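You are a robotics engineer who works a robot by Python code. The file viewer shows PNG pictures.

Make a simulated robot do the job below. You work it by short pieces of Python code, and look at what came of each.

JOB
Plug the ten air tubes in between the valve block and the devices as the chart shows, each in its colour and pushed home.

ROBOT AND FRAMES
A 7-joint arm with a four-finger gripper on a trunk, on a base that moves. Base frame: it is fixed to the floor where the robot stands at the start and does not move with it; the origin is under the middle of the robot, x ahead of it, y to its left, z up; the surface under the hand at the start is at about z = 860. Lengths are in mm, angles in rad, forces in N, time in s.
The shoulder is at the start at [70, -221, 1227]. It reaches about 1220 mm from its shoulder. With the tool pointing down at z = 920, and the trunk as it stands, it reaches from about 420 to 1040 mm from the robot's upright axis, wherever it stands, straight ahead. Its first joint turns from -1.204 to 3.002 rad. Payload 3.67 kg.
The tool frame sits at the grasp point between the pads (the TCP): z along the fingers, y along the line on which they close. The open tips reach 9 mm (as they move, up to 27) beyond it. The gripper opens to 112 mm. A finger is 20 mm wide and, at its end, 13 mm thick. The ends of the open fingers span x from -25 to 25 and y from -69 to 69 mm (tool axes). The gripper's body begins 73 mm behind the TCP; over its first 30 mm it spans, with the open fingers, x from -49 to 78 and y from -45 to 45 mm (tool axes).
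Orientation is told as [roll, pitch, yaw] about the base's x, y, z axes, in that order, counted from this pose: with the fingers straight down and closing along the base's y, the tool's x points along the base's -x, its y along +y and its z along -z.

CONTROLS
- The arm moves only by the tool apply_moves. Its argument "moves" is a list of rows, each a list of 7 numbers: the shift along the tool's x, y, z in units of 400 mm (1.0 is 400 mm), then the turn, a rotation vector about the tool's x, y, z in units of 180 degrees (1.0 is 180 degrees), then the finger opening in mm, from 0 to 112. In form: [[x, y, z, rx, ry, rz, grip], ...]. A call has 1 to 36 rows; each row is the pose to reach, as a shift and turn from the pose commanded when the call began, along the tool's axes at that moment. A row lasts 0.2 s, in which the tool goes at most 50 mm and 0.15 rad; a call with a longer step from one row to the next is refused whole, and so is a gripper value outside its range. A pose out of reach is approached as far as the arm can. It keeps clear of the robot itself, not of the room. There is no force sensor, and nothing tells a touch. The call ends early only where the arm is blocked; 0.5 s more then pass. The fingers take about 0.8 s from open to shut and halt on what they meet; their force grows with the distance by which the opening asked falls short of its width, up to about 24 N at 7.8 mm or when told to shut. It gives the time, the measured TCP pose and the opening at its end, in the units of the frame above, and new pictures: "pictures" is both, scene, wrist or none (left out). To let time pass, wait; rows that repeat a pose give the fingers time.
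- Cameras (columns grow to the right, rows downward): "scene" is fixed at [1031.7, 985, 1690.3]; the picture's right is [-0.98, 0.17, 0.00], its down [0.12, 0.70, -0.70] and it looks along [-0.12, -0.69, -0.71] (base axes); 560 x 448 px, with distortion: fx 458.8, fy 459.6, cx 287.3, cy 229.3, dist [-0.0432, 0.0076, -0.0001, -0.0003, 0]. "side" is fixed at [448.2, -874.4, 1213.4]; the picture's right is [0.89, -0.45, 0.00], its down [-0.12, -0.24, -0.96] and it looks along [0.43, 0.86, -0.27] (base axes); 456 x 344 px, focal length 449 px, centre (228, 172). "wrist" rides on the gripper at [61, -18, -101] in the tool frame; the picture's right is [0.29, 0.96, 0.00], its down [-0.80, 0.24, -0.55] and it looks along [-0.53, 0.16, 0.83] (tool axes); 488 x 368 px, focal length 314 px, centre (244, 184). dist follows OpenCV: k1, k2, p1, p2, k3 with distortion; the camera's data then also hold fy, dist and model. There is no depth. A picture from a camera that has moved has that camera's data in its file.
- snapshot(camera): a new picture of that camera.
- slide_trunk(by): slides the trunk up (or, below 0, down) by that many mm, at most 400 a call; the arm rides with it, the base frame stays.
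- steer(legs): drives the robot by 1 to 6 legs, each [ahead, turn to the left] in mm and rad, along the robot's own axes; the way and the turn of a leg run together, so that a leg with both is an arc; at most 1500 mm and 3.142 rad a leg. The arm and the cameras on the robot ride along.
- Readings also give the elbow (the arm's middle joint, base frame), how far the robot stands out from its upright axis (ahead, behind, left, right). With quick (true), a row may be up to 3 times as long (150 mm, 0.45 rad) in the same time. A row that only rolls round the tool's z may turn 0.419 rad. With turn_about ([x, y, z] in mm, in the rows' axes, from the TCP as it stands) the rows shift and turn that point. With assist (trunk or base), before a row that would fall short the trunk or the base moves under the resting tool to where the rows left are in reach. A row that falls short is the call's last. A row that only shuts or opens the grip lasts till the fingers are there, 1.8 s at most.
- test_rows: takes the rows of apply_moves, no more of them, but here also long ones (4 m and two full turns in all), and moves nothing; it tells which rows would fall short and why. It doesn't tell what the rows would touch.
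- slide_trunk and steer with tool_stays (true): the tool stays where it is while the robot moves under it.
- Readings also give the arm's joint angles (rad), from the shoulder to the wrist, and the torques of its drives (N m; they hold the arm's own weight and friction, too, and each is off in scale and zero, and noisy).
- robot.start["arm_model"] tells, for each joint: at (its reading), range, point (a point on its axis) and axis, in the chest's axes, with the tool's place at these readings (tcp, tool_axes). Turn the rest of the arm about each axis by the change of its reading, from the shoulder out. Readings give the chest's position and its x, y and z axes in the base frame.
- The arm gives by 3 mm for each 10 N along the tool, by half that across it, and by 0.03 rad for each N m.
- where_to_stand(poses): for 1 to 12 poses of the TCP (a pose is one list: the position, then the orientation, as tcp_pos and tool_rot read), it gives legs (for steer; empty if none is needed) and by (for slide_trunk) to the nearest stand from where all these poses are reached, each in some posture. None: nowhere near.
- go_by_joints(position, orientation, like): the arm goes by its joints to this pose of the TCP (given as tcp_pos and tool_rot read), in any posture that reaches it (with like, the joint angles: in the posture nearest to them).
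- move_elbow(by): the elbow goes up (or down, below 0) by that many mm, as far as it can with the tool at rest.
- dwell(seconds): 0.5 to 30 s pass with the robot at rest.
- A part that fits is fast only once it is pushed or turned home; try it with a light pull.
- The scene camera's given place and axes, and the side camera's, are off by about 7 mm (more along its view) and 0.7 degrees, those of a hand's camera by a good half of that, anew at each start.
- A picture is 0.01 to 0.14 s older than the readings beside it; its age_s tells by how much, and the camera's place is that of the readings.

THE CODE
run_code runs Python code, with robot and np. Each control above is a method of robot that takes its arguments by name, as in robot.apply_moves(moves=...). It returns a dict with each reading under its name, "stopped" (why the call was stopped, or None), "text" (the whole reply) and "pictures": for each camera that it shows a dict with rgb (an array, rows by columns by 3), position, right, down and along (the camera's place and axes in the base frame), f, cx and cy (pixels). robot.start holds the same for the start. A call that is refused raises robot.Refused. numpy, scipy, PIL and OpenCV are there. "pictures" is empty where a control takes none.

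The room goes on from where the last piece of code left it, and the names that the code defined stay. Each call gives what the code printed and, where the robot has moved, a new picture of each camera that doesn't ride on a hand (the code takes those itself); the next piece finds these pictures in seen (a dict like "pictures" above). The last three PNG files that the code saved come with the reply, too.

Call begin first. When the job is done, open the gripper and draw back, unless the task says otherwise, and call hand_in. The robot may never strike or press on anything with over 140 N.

Request:
begin()

```text
The code runs in /workdir/runs/start0.
t: 0.0
tcp_pos: [676.9, -284.6, 1197.5]
tool_rot: [0.002, 0.001, -0.001]
gripper_width: 112.0
joint angles: [2.782, 0.038, -0.094, 1.906, -0.003, -0.874, -0.099]
joint torques: [24.47, -4.61, 2.12, -13.69, 0.2, 0.18, 0.32]
elbow: [286.9, -242.7, 1697.9]
trunk travel left (down, up): [-675.0, 165.0]
robot x, y, heading: [3.0, -3.4, -0.003]
stands out: [735.0, 280.0, 300.0, 362.0]
chest position: [0.1, 0.5, 1227.5]
chest axes: [[1.0, 0.0, -0.0002], [0.0, 1.0, 0.0003], [0.0002, -0.0003, 1.0]]
at 0 s; pictures: scene, side
```

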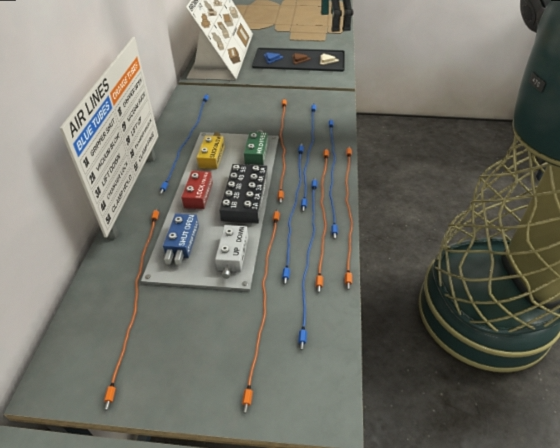

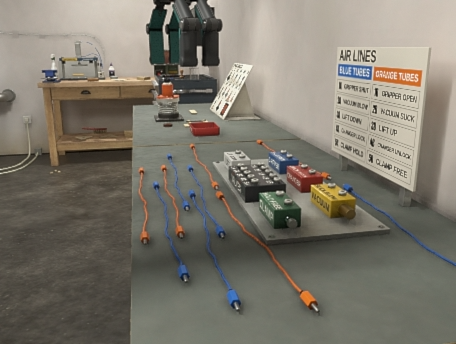

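```python
import cv2, json
from PIL import Image
print({k:(v if k not in('pictures',) else list(v.keys())) for k,v in robot.start.items() if k!='text'})
def save(pic,name,s=2,crop=None):
    im=pic['rgb'] if isinstance(pic,dict) else pic
    if crop is not None:
        im=im[crop[1]:crop[3],crop[0]:crop[2]]
    im=cv2.resize(im,None,fx=s,fy=s,interpolation=cv2.INTER_CUBIC)
    Image.fromarray(im).save(name)
r=robot.snapshot(camera='wrist')
print(r['text'])
w=r['pictures']['wrist']
print({k:v for k,v in w.items() if k!='rgb'})
save(w,'w.png',2)
r=robot.snapshot(camera='scene'); sc0=r['pictures']['scene']; save(sc0,'sc.png',3,(40,20,400,448))
print({k:v for k,v in sc0.items() if k!='rgb'})
r=robot.snapshot(camera='side'); sd0=r['pictures']['side']; save(sd0,'sd.png',4,(120,30,456,344))
print({k:v for k,v in sd0.items() if k!='rgb'})
```

```text
{'stopped': None, 't': 0.0, 'tcp_pos': [676.9, -284.6, 1197.5], 'tool_rot': [0.002, 0.001, -0.001], 'gripper_width': 112.0, 'joint angles': [2.782, 0.038, -0.094, 1.906, -0.003, -0.874, -0.099], 'joint torques': [24.47, -4.61, 2.12, -13.69, 0.2, 0.18, 0.32], 'elbow': [286.9, -242.7, 1697.9], 'trunk travel left (down, up)': [-675.0, 165.0], 'robot x, y, heading': [3.0, -3.4, -0.003], 'stands out': [735.0, 280.0, 300.0, 362.0], 'chest position': [0.1, 0.5, 1227.5], 'chest axes': [[1.0, 0.0, -0.0002], [0.0, 1.0, 0.0003], [0.0002, -0.0003, 1.0]], 'pictures': ['scene', 'wrist', 'side'], 'arm_model': {'at': [2.78171, 0.03822, -0.09407, 1.90573, -0.00349, -0.87389, -0.09913], 'range': [[-1.15192, 2.96706], [-0.40143, 2.56563], [-2.56563, 2.56563], [0.03491, 2.51327], [-2.86234, 2.86234], [-2.00713, 2.00713], [-3.00197, 3.00197]], 'point': [[69.8, -135.8, 0.1], [69.8, -221.1, 0.2], [124.7, -227.0, 146.1], [286.8, -244.2, 473.6], [427.4, -258.4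, 403.1], [676.5, -283.3, 193.7], [676.5, -283.4, 138.7]], 'axis': [[0.0, -1.0, 0.0003], [0.936, -0.0001, -0.3521], [0.3518, -0.0379, 0.9353], [0.1014, 0.9948, 0.0022], [0.7632, -0.0764, -0.6416], [-0.0991, -0.9951, 0.0006], [0.0003, -0.0006, -1.0]], 'slides': [False, False, False, False, False, False, False], 'tcp': [676.5, -283.5, -27.8], 'tool_axes': [[-1.0, 0.0001, -0.0003], [0.0001, 1.0, -0.0006], [0.0003, -0.0006, -1.0]]}}
taken
{'position': array([ 615.6, -302.1, 1300.5]), 'right': array([-0.2884,  0.9575,  0.0011]), 'down': array([0.7978, 0.2397, 0.5532]), 'along': array([ 0.5294,  0.1605, -0.833 ]), 'f': 314.4, 'cx': 244.0, 'cy': 184.0, 'age_s': 0.038}
{'position': array([1031.7,  985. , 1690.3]), 'right': array([-0.9848,  0.1739,  0.    ]), 'down': array([ 0.1243,  0.7036, -0.6996]), 'along': array([-0.1217, -0.6889, -0.7145]), 'f': 458.8, 'cx': 287.3, 'cy': 229.3, 'fy': 459.6, 'dist': array([-0.0432,  0.0076, -0.0001, -0.0003,  0.    ]), 'model': 'radial', 'age_s': 0.047}
{'position': array([ 448.2, -874.4, 1213.4]), 'right': array([ 0.8927, -0.4506,  0.    ]), 'down': array([-0.1206, -0.2389, -0.9635]), 'along': array([ 0.4342,  0.8601, -0.2676]), 'f': 448.6, 'cx': 228.0, 'cy': 172.0, 'age_s': 0.029}
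at 0 s; pictures: w.png, sc.png, sd.png
```

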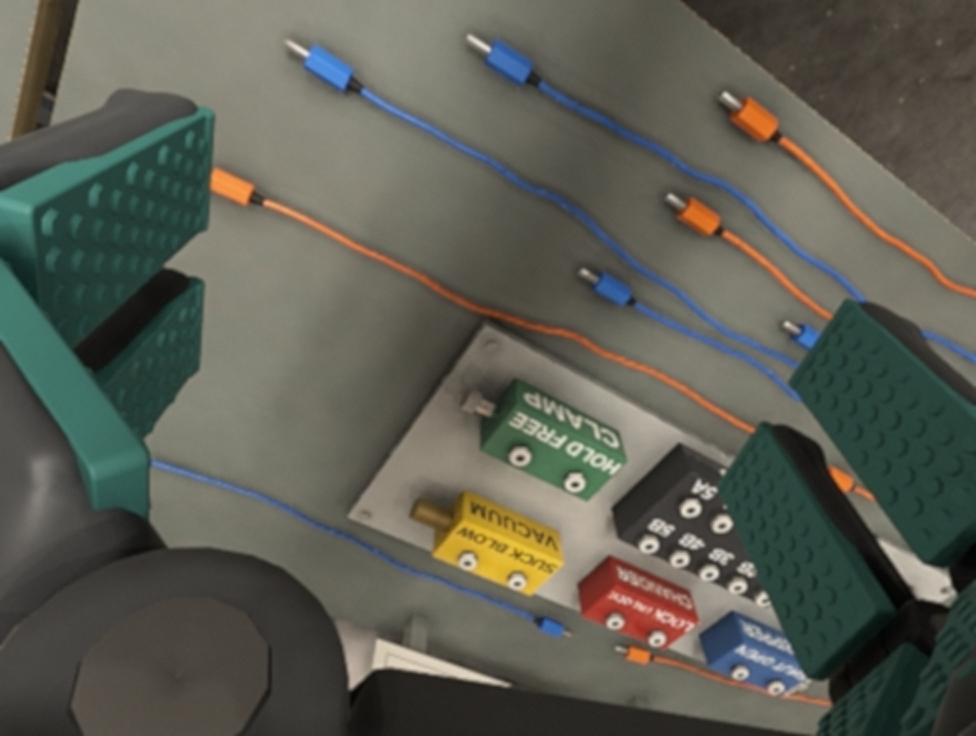

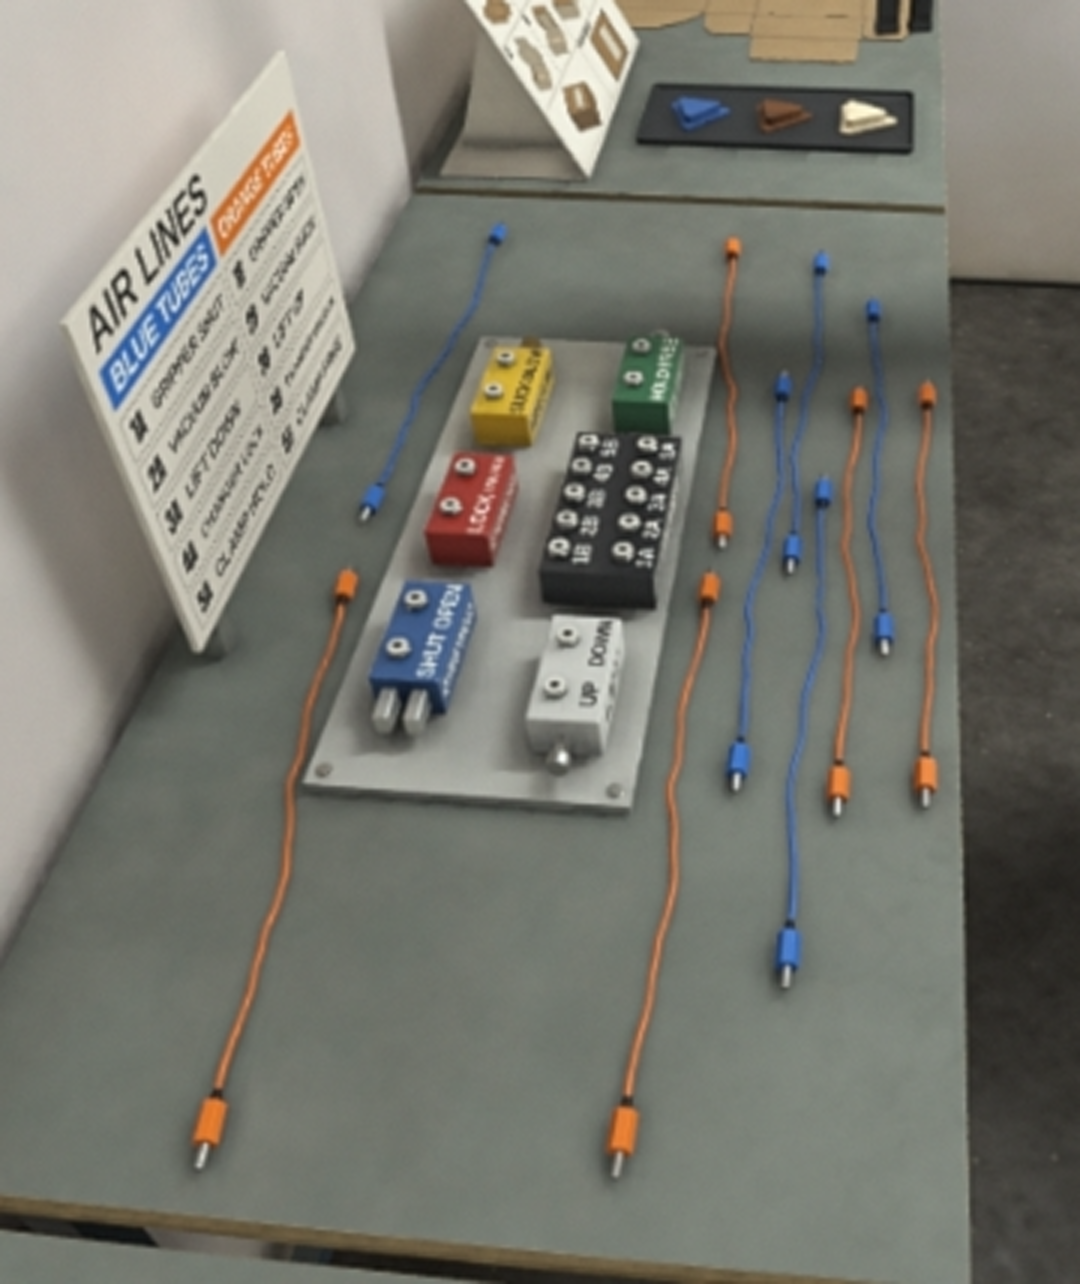

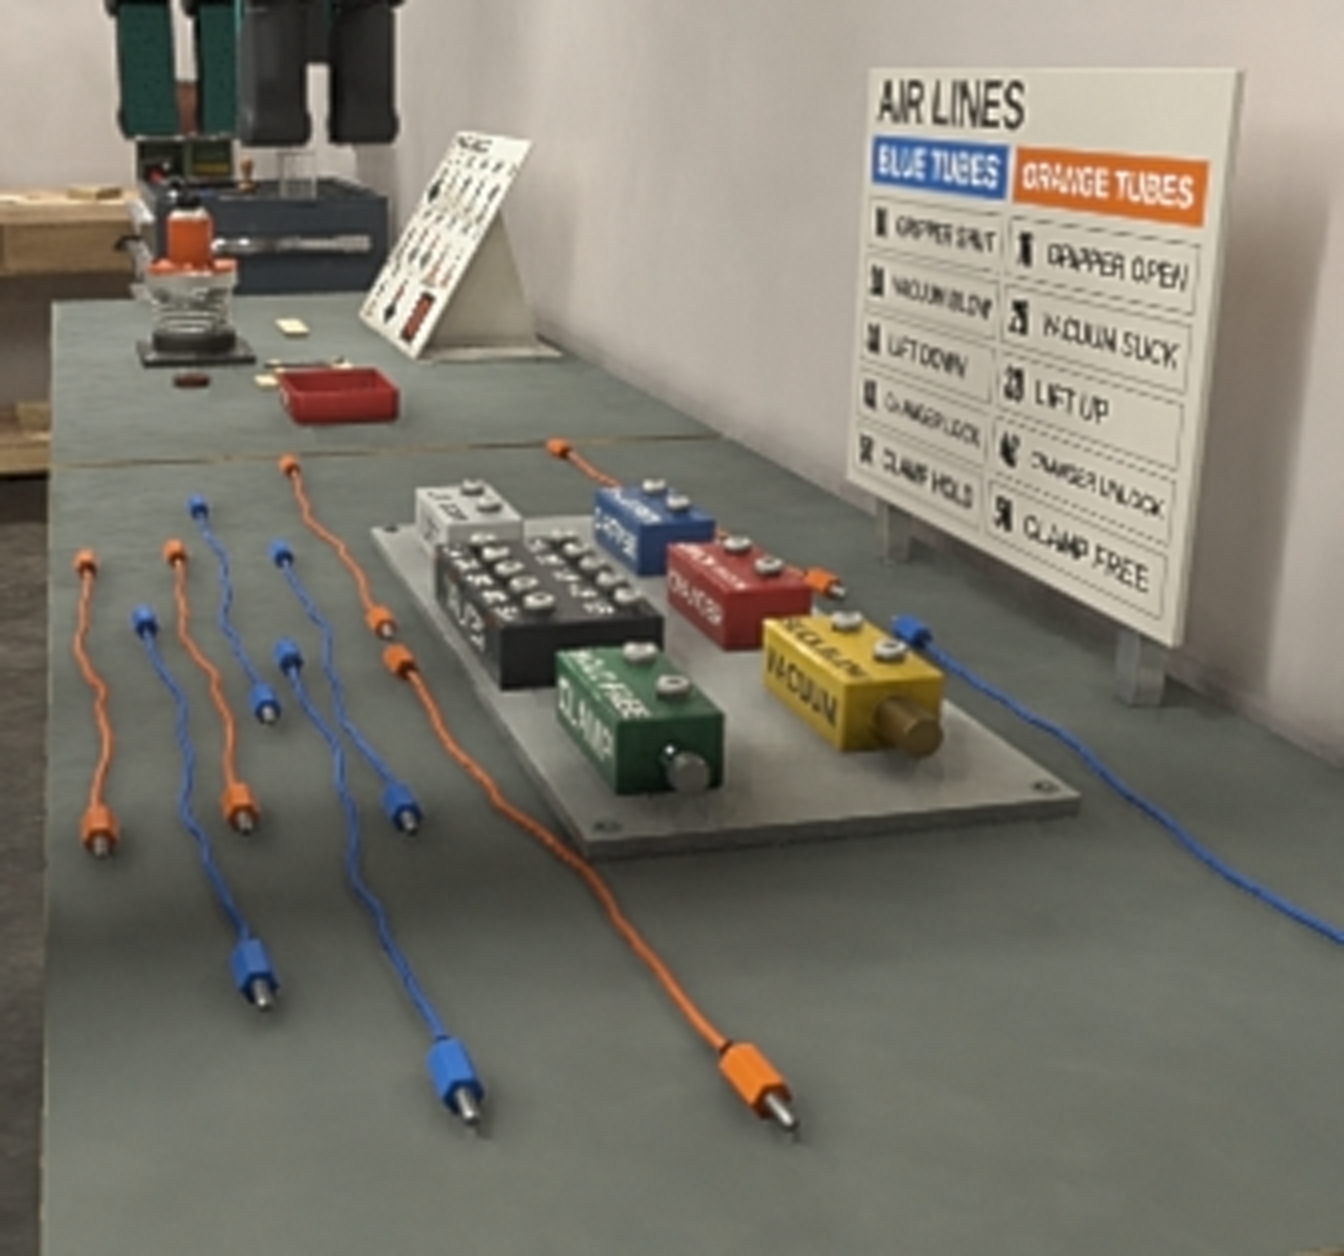

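```python
import time
from scipy.spatial.transform import Rotation as Rot
R0=np.diag([-1.,1,-1])
def rpy2R(r): return Rot.from_euler('xyz',r).as_matrix()@R0
def R2rpy(R): return Rot.from_matrix(R@R0).as_euler('xyz')
def ray(c,u,v):
    x=(u-c['cx'])/c['f']; y=(v-c['cy'])/c.get('fy',c['f'])
    if 'dist' in c:
        K=np.array([[c['f'],0,c['cx']],[0,c['fy'],c['cy']],[0,0,1]])
        x,y=cv2.undistortPoints(np.array([[[u,v]]],float),K,np.array(c['dist']))[0,0]
    d=c['right']*x+c['down']*y+c['along']
    return np.array(c['position'],float),d/np.linalg.norm(d)
def onz(c,u,v,z):
    o,d=ray(c,u,v); return o+d*(z-o[2])/d[2]
def proj(c,P):
    P=np.atleast_2d(np.array(P,float))-c['position']
    z=P@c['along']; x=P@c['right']/z; y=P@c['down']/z
    if 'dist' in c:
        k=c['dist']; r2=x*x+y*y; s=1+k[0]*r2+k[1]*r2*r2
        x,y=x*s+2*k[2]*x*y+k[3]*(r2+2*x*x), y*s+k[2]*(r2+2*y*y)+2*k[3]*x*y
    return np.stack([c['cx']+c['f']*x,c['cy']+c.get('fy',c['f'])*y],1)
def tri(rays):
    A=np.zeros((3,3));b=np.zeros(3)
    for o,d in rays:
        M=np.eye(3)-np.outer(d,d);A+=M;b+=M@o
    p=np.linalg.solve(A,b)
    return p,[float(np.linalg.norm(np.cross(p-o,d))) for o,d in rays]
np.set_printoptions(precision=2,suppress=True,linewidth=160)
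S=lambda u,v:(40+u/3,20+v/3)
D=lambda u,v:(120+u/4,30+v/4)
for n,a,b in [('clampfree',(641,345),(673,685)),('hold',(633,378),(640,652)),('vac1',(506,357),(890,650)),('5A',(645,443),(540,600)),('up',(554,686),(474,487)),('shut',(398,646),(653,487)),('plateC',(715,347),(590,845)),('plateC2',(483,338),(1078,797)),('plug',(733,247),(757,1073))]:
    print(n,tri([ray(sc0,*S(*a)),ray(sd0,*D(*b))]))
for a in [(497,235),(372,497),(346,585),(209,1120),(733,247),(723,523),(709,587),(622,1133),(821,263),(792,550),(783,386),(738,760),(823,492),(788,945),(873,310),(883,627),(858,400),(838,780),(927,395),(926,773)]:
    print(a,onz(sc0,*S(*a),867))
for a in [(200,655),(335,420)]: print('chart',onz(sc0,*S(*a),860))
```

```text
clampfree (array([ 933.66, -169.92,  915.04]), [5.001082500664183, 5.00108250066426])
hold (array([ 948.36, -116.87,  914.51]), [5.363516986756185, 5.363516986756456])
vac1 (array([1066.89, -175.84,  914.41]), [5.719984543791095, 5.719984543791022])
5A (array([949.18, -11.66, 915.81]), [4.443794007724858, 4.443794007724982])
up (array([1054.95,  269.06,  914.22]), [5.058612613155723, 5.0586126131556854])
shut (array([1171.42,  205.71,  914.62]), [4.679651836880057, 4.679651836880498])
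plateC (array([ 852.19, -223.85,  866.89]), [5.75927851481844, 5.759278514818649])
plateC2 (array([1091.62, -287.51,  867.18]), [6.808063897319762, 6.808063897319836])
plug (array([ 800.02, -419.53,  868.13]), [6.6540569100128995, 6.654056910012811])
(497, 235) [1061.68 -490.24  867.  ]
(372, 497) [1199.41  -35.18  867.  ]
(346, 585) [1220.24   80.42  867.  ]
(209, 1120) [1294.59  556.85  867.  ]
(733, 247) [ 794.83 -414.57  867.  ]
(723, 523) [885.24  57.65 867.  ]
(709, 587) [910.83 137.75 867.  ]
(622, 1133) [1040.49  608.39  867.  ]
(821, 263) [ 702.41 -362.83  867.  ]
(792, 550) [830.95 103.93 867.  ]
(783, 386) [ 790.95 -138.49  867.  ]
(738, 760) [918.99 329.83 867.  ]
(823, 492) [786.79  30.93 867.  ]
(788, 945) [913.14 495.36 867.  ]
(873, 310) [ 667.53 -258.58  867.  ]
(883, 627) [774.82 210.73 867.  ]
(858, 400) [ 721.63 -102.31  867.  ]
(838, 780) [847.86 362.05 867.  ]
(927, 395) [651.24 -98.6  867.  ]
(926, 773) [780.49 367.22 867.  ]
chart [1340.55  137.01  860.  ]
chart [1238.94 -170.79  860.  ]
at 0 s; pictures: none, as the robot has not moved
```

```python
for a in [(945,212),(968,1250),(957,700),(417,190),(0,1195)]: print('edge',onz(sc0,*S(*a),860))
for a in [(715,347),(483,338),(305,785),(631,808)]: print('plate',onz(sc0,*S(*a),867))
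print(onz(sd0,*D(45,1200),860),onz(sd0,*D(52,465),860))
save(sc0,'sc.png',2)
print(robot.where_to_stand(poses=[[1200,200,950,0,0,0],[800,-400,870,0,0,0],[1290,550,870,0,0,0]]))
print(robot.start['text'])
```

```text
edge [ 526.97 -463.19  860.  ]
edge [848.08 712.31 860.  ]
edge [734.02 294.3  860.  ]
edge [1154.32 -630.52  860.  ]
edge [1419.9   581.72  860.  ]
plate [ 847.67 -218.71  867.  ]
plate [1086.74 -278.6   867.  ]
plate [1245.73  297.22  867.  ]
plate [1005.11  360.94  867.  ]
[ 564.18 -366.01  860.  ] [867.82 739.06 860.  ]
{'stopped': None, 'text': 'legs: [[0.0, 0.464], [670.8, 0.0], [0.0, -0.464]]\nby: 0.0', 'legs': [[0.0, 0.464], [670.8, 0.0], [0.0, -0.464]], 'by': 0.0, 'pictures': {}}
t: 0.0
tcp_pos: [676.9, -284.6, 1197.5]
tool_rot: [0.002, 0.001, -0.001]
gripper_width: 112.0
joint angles: [2.782, 0.038, -0.094, 1.906, -0.003, -0.874, -0.099]
joint torques: [24.47, -4.61, 2.12, -13.69, 0.2, 0.18, 0.32]
elbow: [286.9, -242.7, 1697.9]
trunk travel left (down, up): [-675.0, 165.0]
robot x, y, heading: [3.0, -3.4, -0.003]
stands out: [735.0, 280.0, 300.0, 362.0]
chest position: [0.1, 0.5, 1227.5]
chest axes: [[1.0, 0.0, -0.0002], [0.0, 1.0, 0.0003], [0.0002, -0.0003, 1.0]]
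at 0 s; pictures: scene, side, sc.png
```

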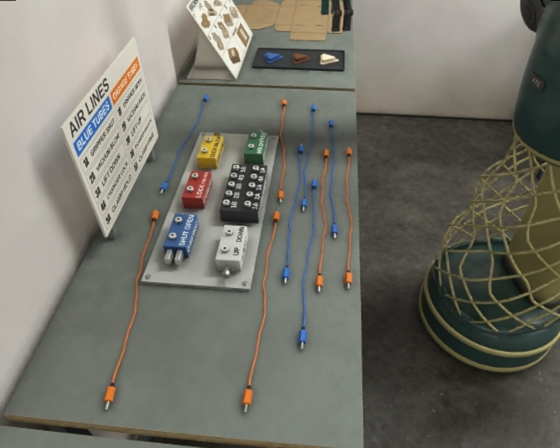

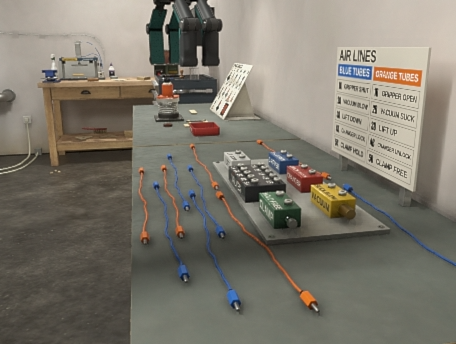

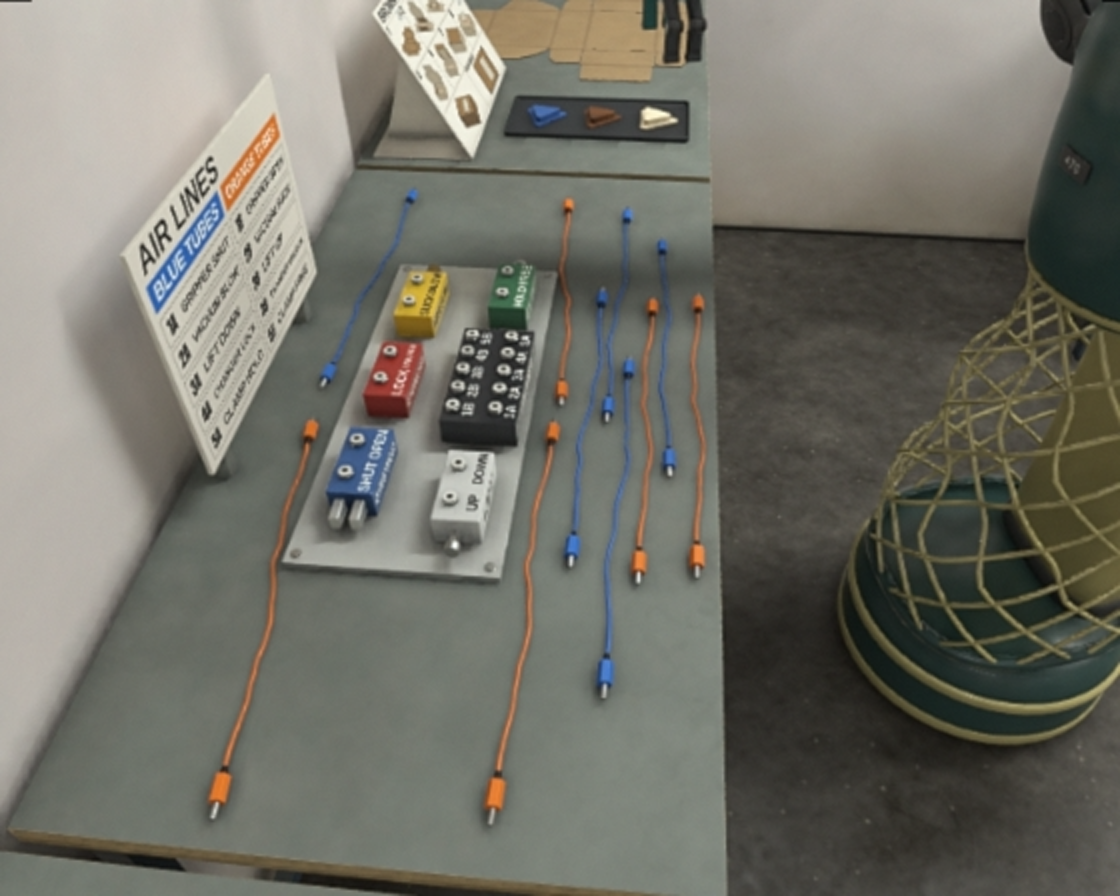

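```python
AM=robot.start['arm_model']
AQ=np.array(AM['at']);AP=np.array(AM['point']);AX=np.array(AM['axis']);AX/=np.linalg.norm(AX,axis=1)[:,None];AR=np.array(AM['range'])
ATCP=np.array(AM['tcp']);ATR=np.array(AM['tool_axes']).T
u_,s_,v_=np.linalg.svd(ATR);ATR=u_@v_
def rotm(a,t):
    K=np.array([[0,-a[2],a[1]],[a[2],0,-a[0]],[-a[1],a[0],0]]);return np.eye(3)+np.sin(t)*K+(1-np.cos(t))*K@K
def fk(q):
    R=np.eye(3);t=np.zeros(3);pts=[];axs=[]
    for i in range(7):
        pts.append(R@AP[i]+t);axs.append(R@AX[i])
        Ri=rotm(AX[i],q[i]-AQ[i]); ti=AP[i]-Ri@AP[i]
        t=R@ti+t;R=R@Ri
    return R@ATCP+t,R@ATR,np.array(pts),np.array(axs)
def ik(p,R,q0,it=60,mar=0.05):
    q=np.array(q0,float)
    for k in range(it):
        pp,RR,pts,axs=fk(q)
        e=np.r_[(p-pp)/300,Rot.from_matrix(R@RR.T).as_rotvec()]
        if np.linalg.norm(e)<1e-4: return q,True
        J=np.r_[np.cross(axs,pp-pts).T/300,axs.T]
        dq=J.T@np.linalg.solve(J@J.T+1e-3*np.eye(6),e)
        n=np.abs(dq).max()
        if n>0.4:dq*=0.4/n
        q=np.clip(q+dq,AR[:,0]+mar,AR[:,1]-mar)
    return q,np.linalg.norm(e)<2e-3
HB=-0.2668
RB=rotm(np.array([0,0,1.]),HB)   # bench axes in base frame
def B2W(p): return RB@np.array(p,float)
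def W2B(p): return RB.T@np.array(p,float)
def toolR(az,tilt):
    # bench frame; tool z leans 'tilt' from straight down toward azimuth az; camera (+x) on upper side for tilt>0
    d=np.array([np.cos(az),np.sin(az),0]);z=np.sin(tilt)*d+np.cos(tilt)*np.array([0,0,-1.])
    x=np.cos(tilt)*d+np.sin(tilt)*np.array([0,0,1.])
    return np.stack([x,np.cross(z,x),z],1)
print(toolR(np.pi,0))
rng=np.random.default_rng(0)
def sols(p,R,n=20):
    out=[]
    for k in range(n):
        q,ok=ik(p,R,rng.uniform(AR[:,0],AR[:,1]) if k else AQ,40)
        if ok: out.append(q)
    return out
for a in [(497,235),(372,497),(346,585),(209,1120),(733,247),(723,523),(709,587),(622,1133),(821,263),(792,550),(783,386),(738,760),(823,492),(788,945),(873,310),(883,627),(858,400),(838,780),(927,395),(926,773)]:
    print(a,W2B(onz(sc0,*S(*a),867)))
for a in [(641,345),(633,378),(645,443),(622,552),(588,441),(560,548),(567,633),(554,686),(506,357),(493,390),(465,466),(450,505),(415,598),(398,646)]:
    print('port',W2B(onz(sc0,*S(*a),915)))
print(np.linalg.norm(AP[3]-AP[1]),np.linalg.norm(AP[5]-AP[3]))
```

```text
[[-1.  0.  0.]
 [ 0.  1.  0.]
 [ 0.  0. -1.]]
(497, 235) [1153.37 -192.98  867.  ]
(372, 497) [1166.25  282.28  867.  ]
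(346, 585) [1155.87  399.29  867.  ]
(209, 1120) [1101.98  878.46  867.  ]
(733, 247) [ 876.01 -190.35  867.  ]
(723, 523) [838.72 289.   867.  ]
(709, 587) [842.29 373.01 867.  ]
(622, 1133) [843.28 861.18 867.  ]
(821, 263) [ 773.21 -164.8   867.  ]
(792, 550) [774.15 319.33 867.  ]
(783, 386) [799.48  74.94 867.  ]
(738, 760) [799.52 560.44 867.  ]
(823, 492) [750.8  237.27 867.  ]
(788, 945) [750.23 718.58 867.  ]
(873, 310) [712.08 -73.44 867.  ]
(883, 627) [691.85 407.55 867.  ]
(858, 400) [723.07  91.56 867.  ]
(838, 780) [722.41 572.78 867.  ]
(927, 395) [654.19  76.58 867.  ]
(926, 773) [656.06 560.   867.  ]
port [940.44  86.23 915.  ]
port [940.11 142.03 915.  ]
port [914.4  240.68 915.  ]
port [912.85 387.43 915.  ]
port [966.52 242.46 915.  ]
port [965.29 387.27 915.  ]
port [941.58 484.47 915.  ]
port [941.33 540.59 915.  ]
port [1069.31  118.37  915.  ]
port [1070.05  173.13  915.  ]
port [1069.95  287.87  915.  ]
port [1070.49  341.47  915.  ]
port [1071.1   456.94  915.  ]
port [1070.59  510.58  915.  ]
521.2774405247171 481.39267755128975
at 0 s; pictures: none, as the robot has not moved
```

```python
poses=[]
for U,V,az in [(1153,-193,-1),(1166,282,1),(1156,399,-1),(1102,878,1),(876,-190,-1),(839,289,1),(842,373,-1),(843,861,1),(654,76,-1),(656,560,1),(750,237,-1),(692,407,1)]:
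    poses.append(((U,V-az*15,895),toolR(az*np.pi/2,np.radians(65))))
for U,V in [(914,240),(914,387),(1070,118),(1070,510),(940,86),(940,540)]:
    for az in (0,np.pi/2,-np.pi/2):
        poses.append(((U,V,950),toolR(az,np.radians(-25)) ))
t0=time.time()
for U0,V0,Z in [(230,480,1227),(280,480,1227),(230,400,1227),(230,560,1227),(230,480,1350)]:
    res=[]
    for p,R in poses:
        res.append(len(sols(np.array(p)-np.array([U0,V0,Z]),R,8)))
    print(U0,V0,Z,res[:12],res[12:],time.time()-t0)
```

```text
230 480 1227 [4, 4, 0, 4, 2, 2, 2, 6, 1, 5, 4, 5] [2, 1, 6, 2, 3, 5, 5, 3, 3, 2, 0, 3, 2, 1, 5, 2, 4, 2] 2.885774612426758
280 480 1227 [4, 5, 1, 4, 2, 3, 2, 6, 0, 0, 5, 4] [4, 2, 3, 3, 4, 2, 3, 2, 3, 1, 1, 2, 4, 3, 3, 4, 2, 7] 5.566158294677734
230 400 1227 [4, 6, 0, 1, 2, 6, 4, 6, 3, 4, 3, 3] [5, 3, 6, 3, 0, 4, 3, 1, 5, 2, 1, 4, 4, 1, 4, 0, 4, 3] 7.879610776901245
230 560 1227 [4, 3, 2, 2, 6, 6, 1, 4, 2, 5, 3, 3] [3, 2, 4, 5, 3, 5, 5, 3, 4, 5, 1, 3, 5, 6, 4, 1, 2, 4] 10.193386554718018
230 480 1350 [5, 8, 1, 4, 5, 2, 3, 5, 1, 6, 4, 4] [4, 3, 4, 3, 2, 2, 8, 1, 4, 2, 4, 4, 5, 1, 3, 2, 1, 4] 12.786315679550171
at 0 s; pictures: none, as the robot has not moved
```

```python
tg=B2W([240,480,0]);h=np.arctan2(tg[1],tg[0]);d=np.hypot(*tg[:2])
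r=robot.steer(legs=[[0,h],[d,0],[0,HB-h]])
print(r['text'])
```

```text
t: 8.2
tcp_pos: [937.6, -70.1, 1198.1]
tool_rot: [0.0, 0.001, -0.295]
gripper_width: 112.0
joint angles: [2.782, 0.038, -0.094, 1.906, -0.003, -0.874, -0.099]
joint torques: [24.17, -4.72, 1.83, -13.92, 0.11, 0.02, 0.37]
elbow: [578.1, 80.9, 1699.8]
trunk travel left (down, up): [-675.0, 165.0]
robot x, y, heading: [372.5, 397.5, -0.289]
stands out: [735.0, 280.0, 300.0, 362.0]
chest position: [371.7, 398.1, 1226.1]
chest axes: [[0.9569, -0.2905, -0.0003], [0.2905, 0.9569, 0.0001], [0.0003, -0.0002, 1.0]]
at 8 s; pictures: scene, side
```

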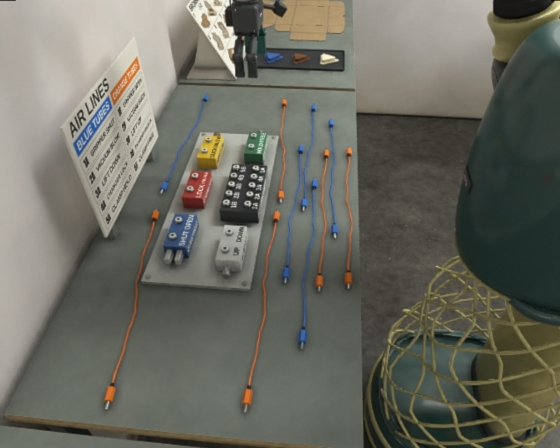

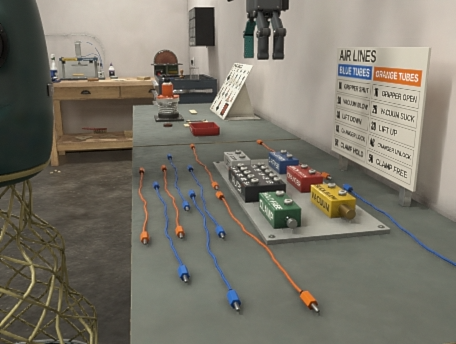

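```python
class St: pass
st=St()
def upd(r):
    st.r=r; st.p=W2B(r['tcp_pos']); st.R=RB.T@rpy2R(r['tool_rot']); st.q=np.array(r['joint angles']); st.w=r['gripper_width']; st.tau=np.array(r['joint torques'])
    st.cp=W2B(r['chest position']); st.cR=RB.T@np.array(r['chest axes']).T; st.t=r['t']
def sync(): st.P=st.p.copy(); st.Q=st.R.copy()
upd(r); sync(); st.g=112.
def camB(c):
    c=dict(c)
    for k in('position','right','down','along'): c[k]=W2B(c[k])
    return c
def snap(cam='wrist'):
    c=camB(robot.snapshot(camera=cam)['pictures'][cam])
    c['tp']=st.p.copy();c['tR']=st.R.copy();c['P']=st.P.copy();c['Q']=st.Q.copy();c['w']=st.w;c['q']=st.q.copy()
    return c
def mkrows(wps,v=40,wv=0.13):
    # wps: list of (p,R,g[,v]); returns absolute poses
    out=[];p0,Ra=st.P,st.Q
    for wp in wps:
        p,R,g=wp[:3]; vv=wp[3] if len(wp)>3 else v
        p=np.array(p,float)
        rv=Rot.from_matrix(Ra.T@R).as_rotvec()
        n=int(max(1,np.ceil(np.linalg.norm(p-p0)/vv),np.ceil(np.linalg.norm(rv)/wv)))
        for i in range(1,n+1):
            out.append((p0+(p-p0)*i/n,Ra@Rot.from_rotvec(rv*i/n).as_matrix(),g))
        p0,Ra=p,R
    return out
def rel(ps):
    return [[*map(float,st.Q.T@(p-st.P)/400),*map(float,Rot.from_matrix(st.Q.T@R).as_rotvec()/np.pi),float(g)] for p,R,g in ps]
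def run(ps,quiet=True):
    i=0
    while i<len(ps):
        ch=ps[i:i+36]
        # keep turn below 170 deg within one call
        for k,(p,R,g) in enumerate(ch):
            if np.linalg.norm(Rot.from_matrix(st.Q.T@R).as_rotvec())>2.9: ch=ch[:k];break
        r=robot.apply_moves(moves=rel(ch)); upd(r); i+=len(ch)
        st.P,st.Q,st.g=ch[-1][0].copy(),ch[-1][1].copy(),ch[-1][2]
        if r['stopped'] or 'short' in r['text']:
            print('STOPPED',r['text']); sync(); return False
    return True
def go(p=None,R=None,g=None,v=40,wv=0.13):
    return run(mkrows([(st.P if p is None else p,st.Q if R is None else R,st.g if g is None else g)],v,wv))
def path(wps,v=40,wv=0.13): return run(mkrows(wps,v,wv))
def grip(g,n=1): return run([(st.P,st.Q,g)]*n)
def err(): return st.p-st.P, Rot.from_matrix(st.R@st.Q.T).as_rotvec()*1000
def show(): print('t',st.t,'p',st.p,'err',*err(),'w',st.w,'q',st.q)
def test(wps): 
    return robot.test_rows(moves=rel([(np.array(w[0],float),w[1],w[2]) for w in wps]))['text']
print(st.p,st.R,st.cp)
go([900,300,1150],toolR(np.pi,np.radians(-40)));show()
c=snap();save(c,'w.png',2.5)
```

```text
[ 922.91  179.57 1198.1 ] [[-1.    0.03 -0.  ]
 [ 0.03  1.    0.  ]
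 [ 0.    0.   -1.  ]] [ 253.59  482.01 1226.1 ]
t 9.9 p [ 899.53  300.39 1149.  ] err [-0.47  0.39 -1.  ] [-3.84  1.12  2.59] w 112.0 q [ 2.88 -0.07  0.09  2.36  0.1   0.18 -0.01]
at 10 s; pictures: scene, side, w.png
```

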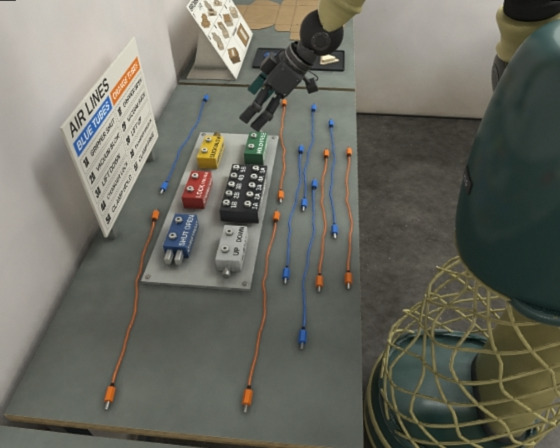

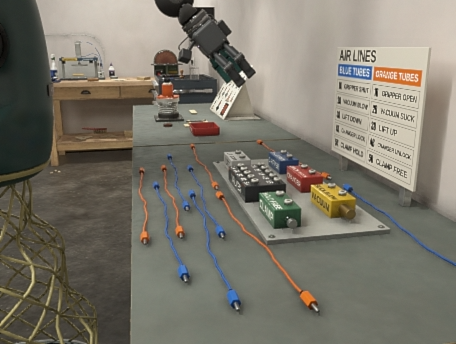

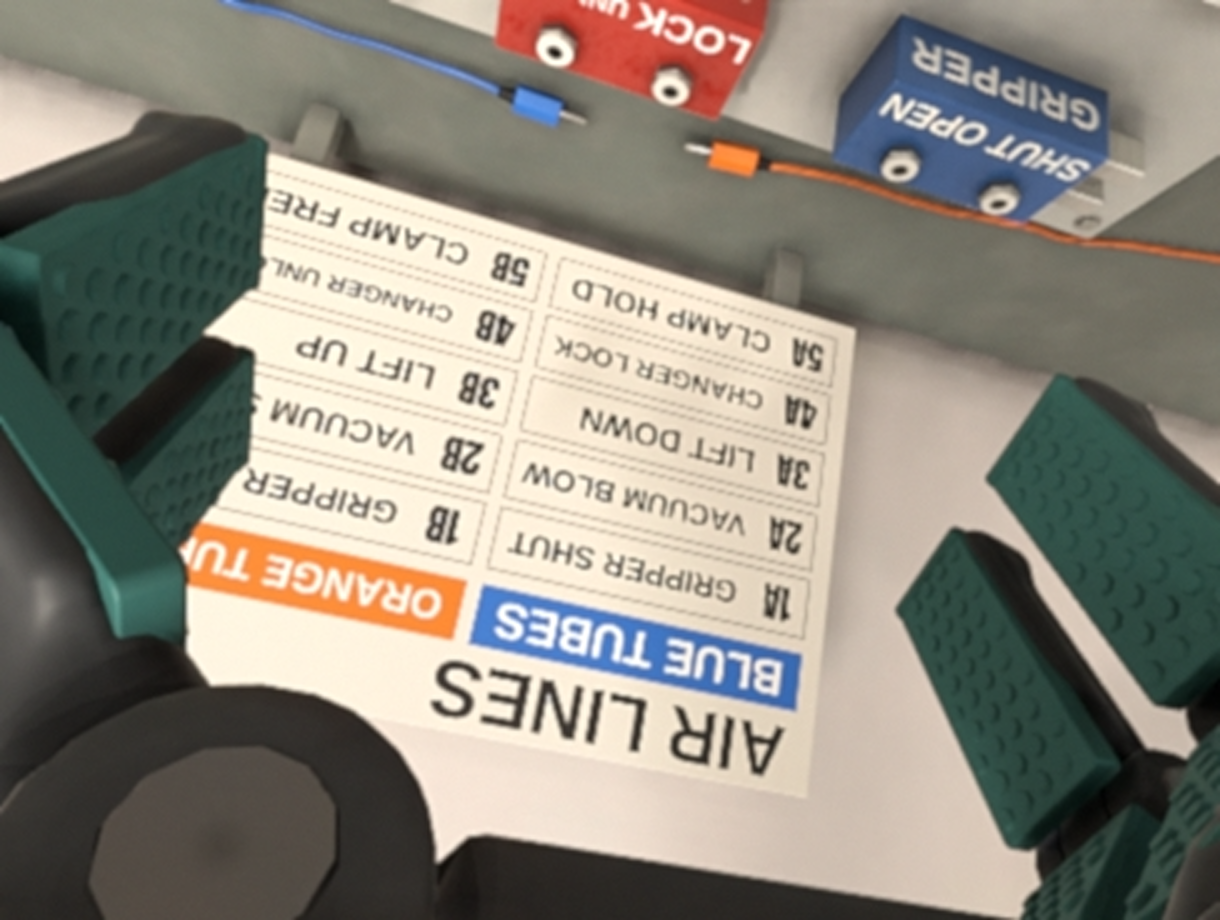

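```python
CT=np.array([61.,-18,-101])
c_=snap()
print(c_['tR'].T@(c_['position']-c_['tp']), [c_['tR'].T@c_[k] for k in('right','down','along')])
CAL=np.array([-0.5294,0.1605,0.833])
def look(T,dist,az,tilt,off=(0.0,-0.12)):
    R=toolR(az,np.radians(tilt))
    d=CAL+off[0]*np.array([0.2884,0.9575,0])+off[1]*np.array([-0.7978,0.2397,-0.5532]);d/=np.linalg.norm(d)
    C=np.array(T,float)-dist*(R@d)
    return C-R@CT,R
views=[]
def tile(cs,name,s=1.5,nc=2):
    ims=[cv2.resize(c['rgb'] if isinstance(c,dict) else c,None,fx=s,fy=s,interpolation=cv2.INTER_CUBIC) for c in cs]
    H=max(i.shape[0] for i in ims);W=max(i.shape[1] for i in ims)
    nr=-(-len(ims)//nc);out=np.zeros((nr*H,nc*W,3),np.uint8)
    for k,i in enumerate(ims): out[k//nc*H:k//nc*H+i.shape[0],k%nc*W:k%nc*W+i.shape[1]]=i
    Image.fromarray(out).save(name)
for T,d,az,ti in [((950,310,915),240,np.pi,0),((1060,310,915),260,np.pi,0),((1000,140,915),260,np.pi,0),((1000,500,915),260,np.pi,0)]:
    p,R=look(T,d,az,ti);print(p)
    go(p,R);show();views.append(snap())
tile(views,'w.png')
```

```text
[  62.18  -19.28 -100.35] [array([ 0.29,  0.96, -0.  ]), array([-0.8 ,  0.24, -0.55]), array([-0.53,  0.16,  0.83])]
[ 907.66  296.61 1028.32]
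t 11.6 p [ 906.99  298.9  1027.6 ] err [-0.67  2.29 -0.72] [-1.   1.   1.8] w 112.0 q [ 2.57 -0.09  0.05  2.03  0.08 -0.54 -0.01]
[1009.05  293.99 1046.18]
t 12.7 p [1006.39  294.76 1046.3 ] err [-2.65  0.77  0.12] [ 0.  -3.   1.8] w 112.0 q [ 2.47 -0.08  0.03  1.77  0.07 -0.7  -0.01]
[ 949.05  123.99 1046.18]
t 14.4 p [ 946.79  125.97 1045.2 ] err [-2.26  1.98 -0.98] [ 0.  -3.   1.8] w 112.0 q [ 2.54  0.13 -0.13  1.89 -0.04 -0.64 -0.17]
[ 949.05  483.99 1046.18]
t 16.6 p [ 945.51  487.94 1046.5 ] err [-3.54  3.95  0.32] [-5.   -3.   -1.21] w 112.0 q [ 2.54 -0.24  0.29  1.83  0.04 -0.67  0.32]
at 17 s; pictures: scene, side, w.png
```

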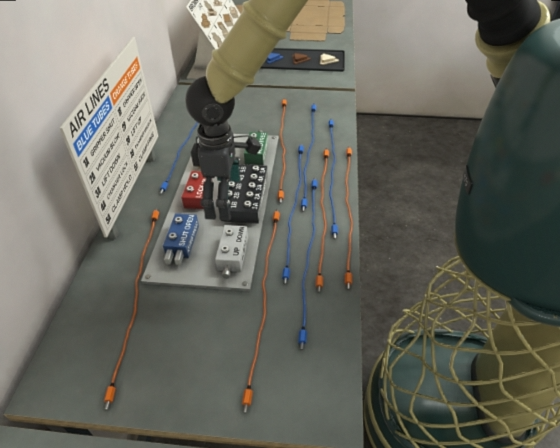

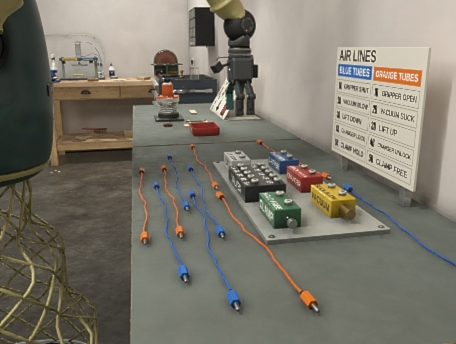

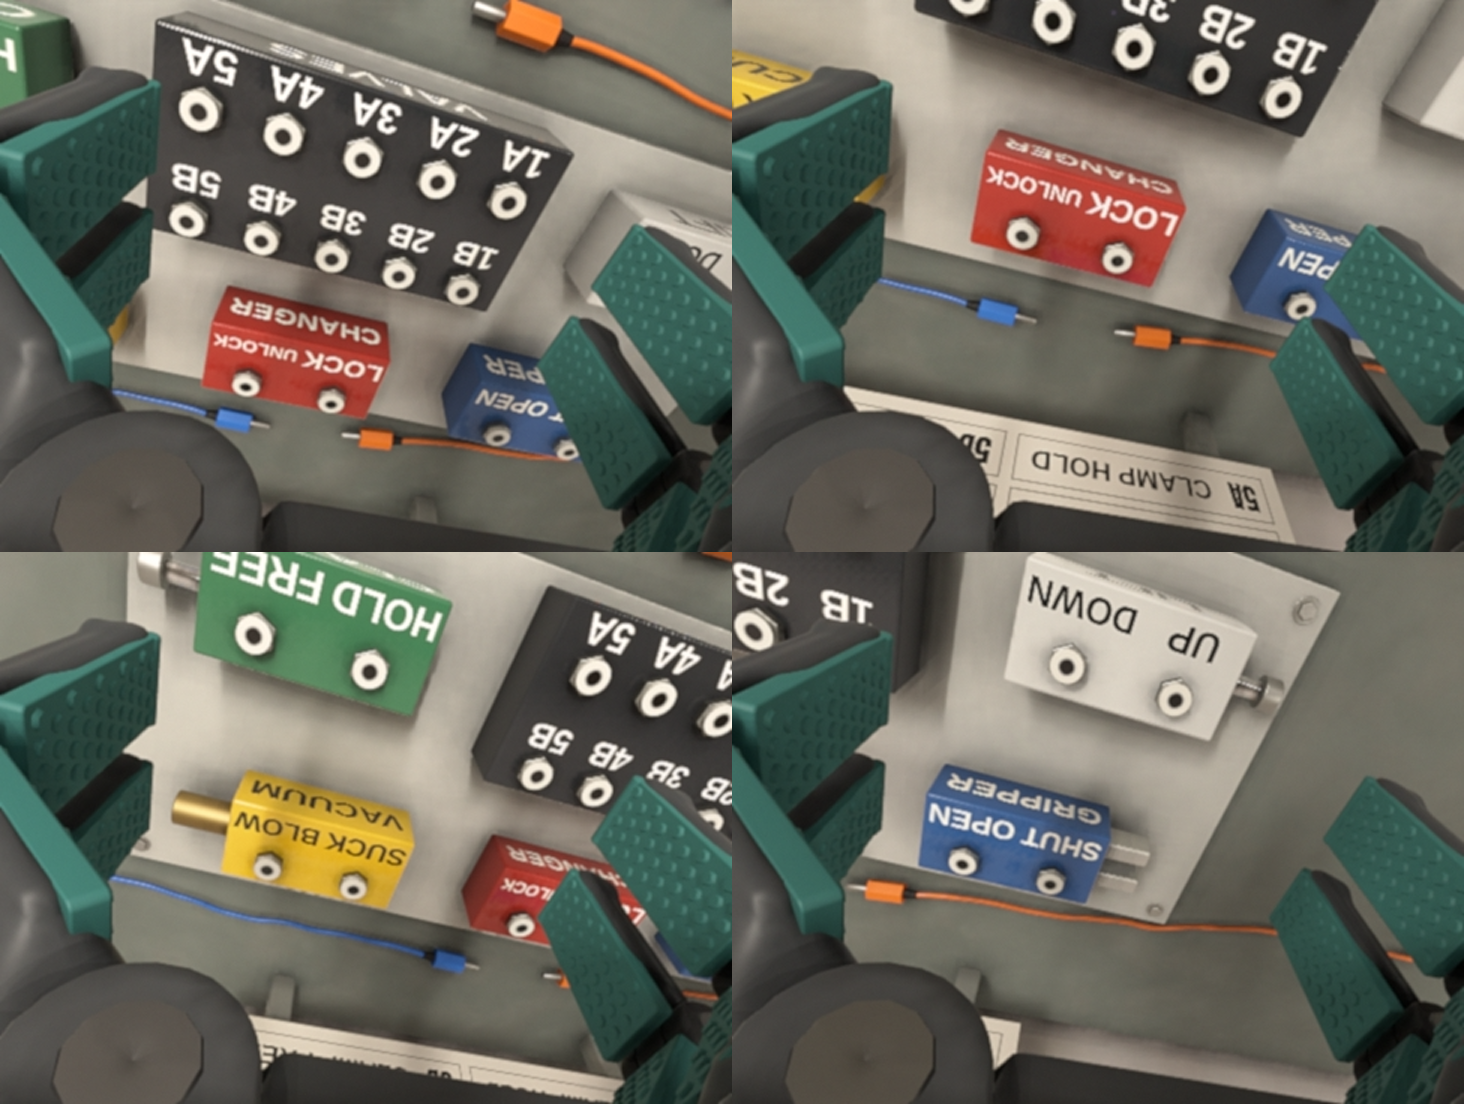

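```python
def fkB(q=None):
    p,R,_,_=fk(st.q if q is None else q); return st.cp+st.cR@p, st.cR@R
for k in range(2):
    upd(robot.dwell(seconds=1));show();c=snap();print(' cam',c['tR'].T@(c['position']-c['tp']),'fk',fkB()[0]-st.p,st.cp)
for c in views: print(c['tR'].T@(c['position']-c['tp']),c['tR'].T@c['along']*1000)
P0=st.P.copy()
for d in [(0,0,10),(0,0,0),(0,-10,0),(0,0,0),(0,-200,0),(0,0,0),(-200,0,0),(0,0,0)]:
    go(P0+d);show();c=snap();print(' cam',c['tR'].T@(c['position']-c['tp']),'fk',fkB()[0]-st.p,st.cp)
print(st.r['text'])
```

```text
t 17.6 p [ 947.37  488.35 1046.9 ] err [-1.68  4.36  0.72] [ 1.  -1.   1.8] w 112.0 q [ 2.54 -0.24  0.29  1.83  0.04 -0.67  0.32]
 cam [  62.05  -19.05 -100.48] fk [-0.66 -0.51  0.5 ] [ 253.75  482.57 1227.9 ]
t 18.6 p [ 947.46  488.37 1046.9 ] err [-1.58  4.38  0.72] [ 1.  -1.   1.8] w 112.0 q [ 2.54 -0.24  0.29  1.83  0.04 -0.67  0.32]
 cam [  62.15  -19.07 -100.48] fk [-0.63 -0.6   0.5 ] [ 253.85  482.6  1227.9 ]
[  60.48  -18.56 -102.02] [-529.74  159.5   833.01]
[  59.51  -18.62 -100.88] [-528.8   159.42  833.69]
[  59.74  -18.89 -101.88] [-529.78  159.99  832.89]
[  60.65  -16.83 -101.9 ] [-528.9   160.78  833.4 ]
t 19.2 p [ 946.65  486.8  1056.3 ] err [-2.4   2.81  0.12] [ 1.  -1.   1.8] w 112.0 q [ 2.55 -0.24  0.29  1.83  0.04 -0.69  0.31]
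 cam [  61.87  -17.44 -102.18] fk [-0.61  0.66  1.4 ] [ 253.82  482.7  1227.9 ]
t 20.5 p [ 950.01  485.13 1046.7 ] err [0.96 1.14 0.52] [ 1.  -1.   1.8] w 112.0 q [ 2.54 -0.24  0.29  1.82  0.04 -0.67  0.31]
 cam [  63.23  -17.4  -101.88] fk [-1.14  1.85  1.36] [ 253.82  482.7  1228.  ]
t 21.9 p [ 946.01  475.85 1047.9 ] err [-3.03  1.86  1.72] [ 1.  -1.   1.8] w 112.0 q [ 2.54 -0.23  0.28  1.83  0.03 -0.67  0.3 ]
 cam [  59.81  -17.4  -100.68] fk [1.61 0.17 0.65] [ 253.63  482.64 1228.  ]
t 22.5 p [ 948.51  484.93 1047.8 ] err [-0.54  0.94  1.62] [-2.  -1.   0.8] w 112.0 q [ 2.54 -0.24  0.29  1.82  0.04 -0.67  0.31]
 cam [  62.1   -17.67 -101.13] fk [-0.09  1.94  0.19] [ 253.79  482.79 1228.  ]
t 24.0 p [ 949.28  289.41 1048.3 ] err [0.24 5.42 2.12] [-1.  -1.   1.8] w 112.0 q [ 2.55  0.    0.09  1.92 -0.09 -0.62  0.12]
 cam [  60.99  -18.96 -100.24] fk [-0.56 -1.44  1.04] [ 253.49  482.4  1228.1 ]
t 25.6 p [ 953.34  486.97 1046.6 ] err [4.3  2.98 0.42] [-1.  -3.  -0.2] w 112.0 q [ 2.53 -0.24  0.28  1.81  0.04 -0.68  0.31]
 cam [  62.48  -17.69 -101.57] fk [-1.9  -1.22 -0.15] [ 253.67  480.58 1226.6 ]
t 27.2 p [ 750.88  484.3  1045.5 ] err [ 1.84  0.31 -0.68] [-2.  -1.   1.8] w 112.0 q [ 2.77 -0.21  0.46  2.27  0.03 -0.44  0.45]
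 cam [  61.18  -17.98 -102.13] fk [-1.3  -0.38 -1.31] [ 254.35  481.91 1226.2 ]
t 28.8 p [ 948.52  484.52 1048.  ] err [-0.53  0.52  1.82] [-2.  -1.   1.8] w 112.0 q [ 2.52 -0.2   0.31  1.82 -0.03 -0.68  0.37]
 cam [  60.75  -18.06 -100.12] fk [1.04 0.92 0.09] [ 253.05  483.63 1226.9 ]
t: 28.8
tcp_pos: [1042.7, 217.3, 1048.0]
tool_rot: [-0.002, -0.001, -0.265]
gripper_width: 112.0
joint angles: [2.525, -0.204, 0.311, 1.82, -0.031, -0.675, 0.367]
joint torques: [28.82, 17.93, 2.5, -11.43, 0.21, 0.14, 0.36]
elbow: [716.8, 186.9, 1617.6]
joints allow a turn about the tool's z of: [0.175, -4.189]
trunk travel left (down, up): [-675.0, 165.0]
robot x, y, heading: [372.5, 397.5, -0.287]
stands out: [763.0, 280.0, 300.0, 301.0]
chest position: [371.6, 399.8, 1226.9]
chest axes: [[0.9572, -0.2895, 0.0005], [0.2895, 0.9572, -0.0001], [-0.0004, 0.0003, 1.0]]
at 29 s; pictures: scene, side
```

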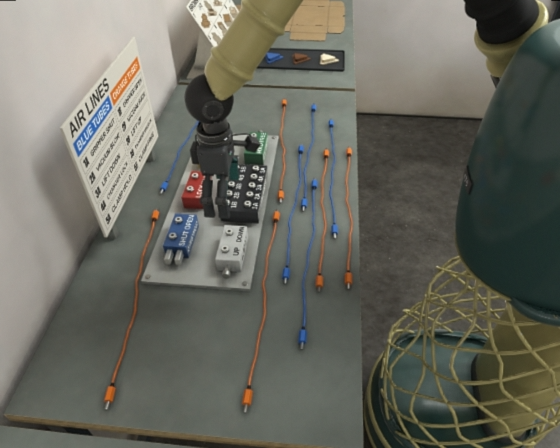

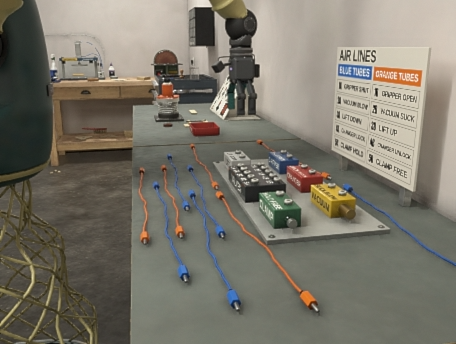

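```python
sdB=camB(sd0);scB=camB(sc0)
print(sdB['position'],sdB['along'])
path([([850,200,1120],toolR(np.pi,0),112),([740,-400,1060],toolR(np.pi,0),16)]);show()
a1=snap('side');w1=snap()
go(R=toolR(np.pi/2*1.0,0));show()
a2=snap('side')
tile([a1,a2],'a.png',2.5,1);save(w1,'w.png',2.5)
```

```text
[ 662.87 -725.3  1213.4 ] [ 0.19  0.94 -0.27]
t 35.1 p [ 742.95 -389.4  1066.  ] err [ 2.95 10.6   6.  ] [-2.99 -3.01  3.8 ] w 15.7 q [ 2.81  0.73 -0.69  1.54 -0.37 -0.88 -0.72]
t 39.1 p [ 740.5 -399.4 1062. ] err [0.5 0.6 2. ] [ 4.   -4.   -2.41] w 15.7 q [ 2.53  0.56 -0.87  1.49  0.21 -0.87  0.42]
at 39 s; pictures: scene, side, a.png, w.png
```

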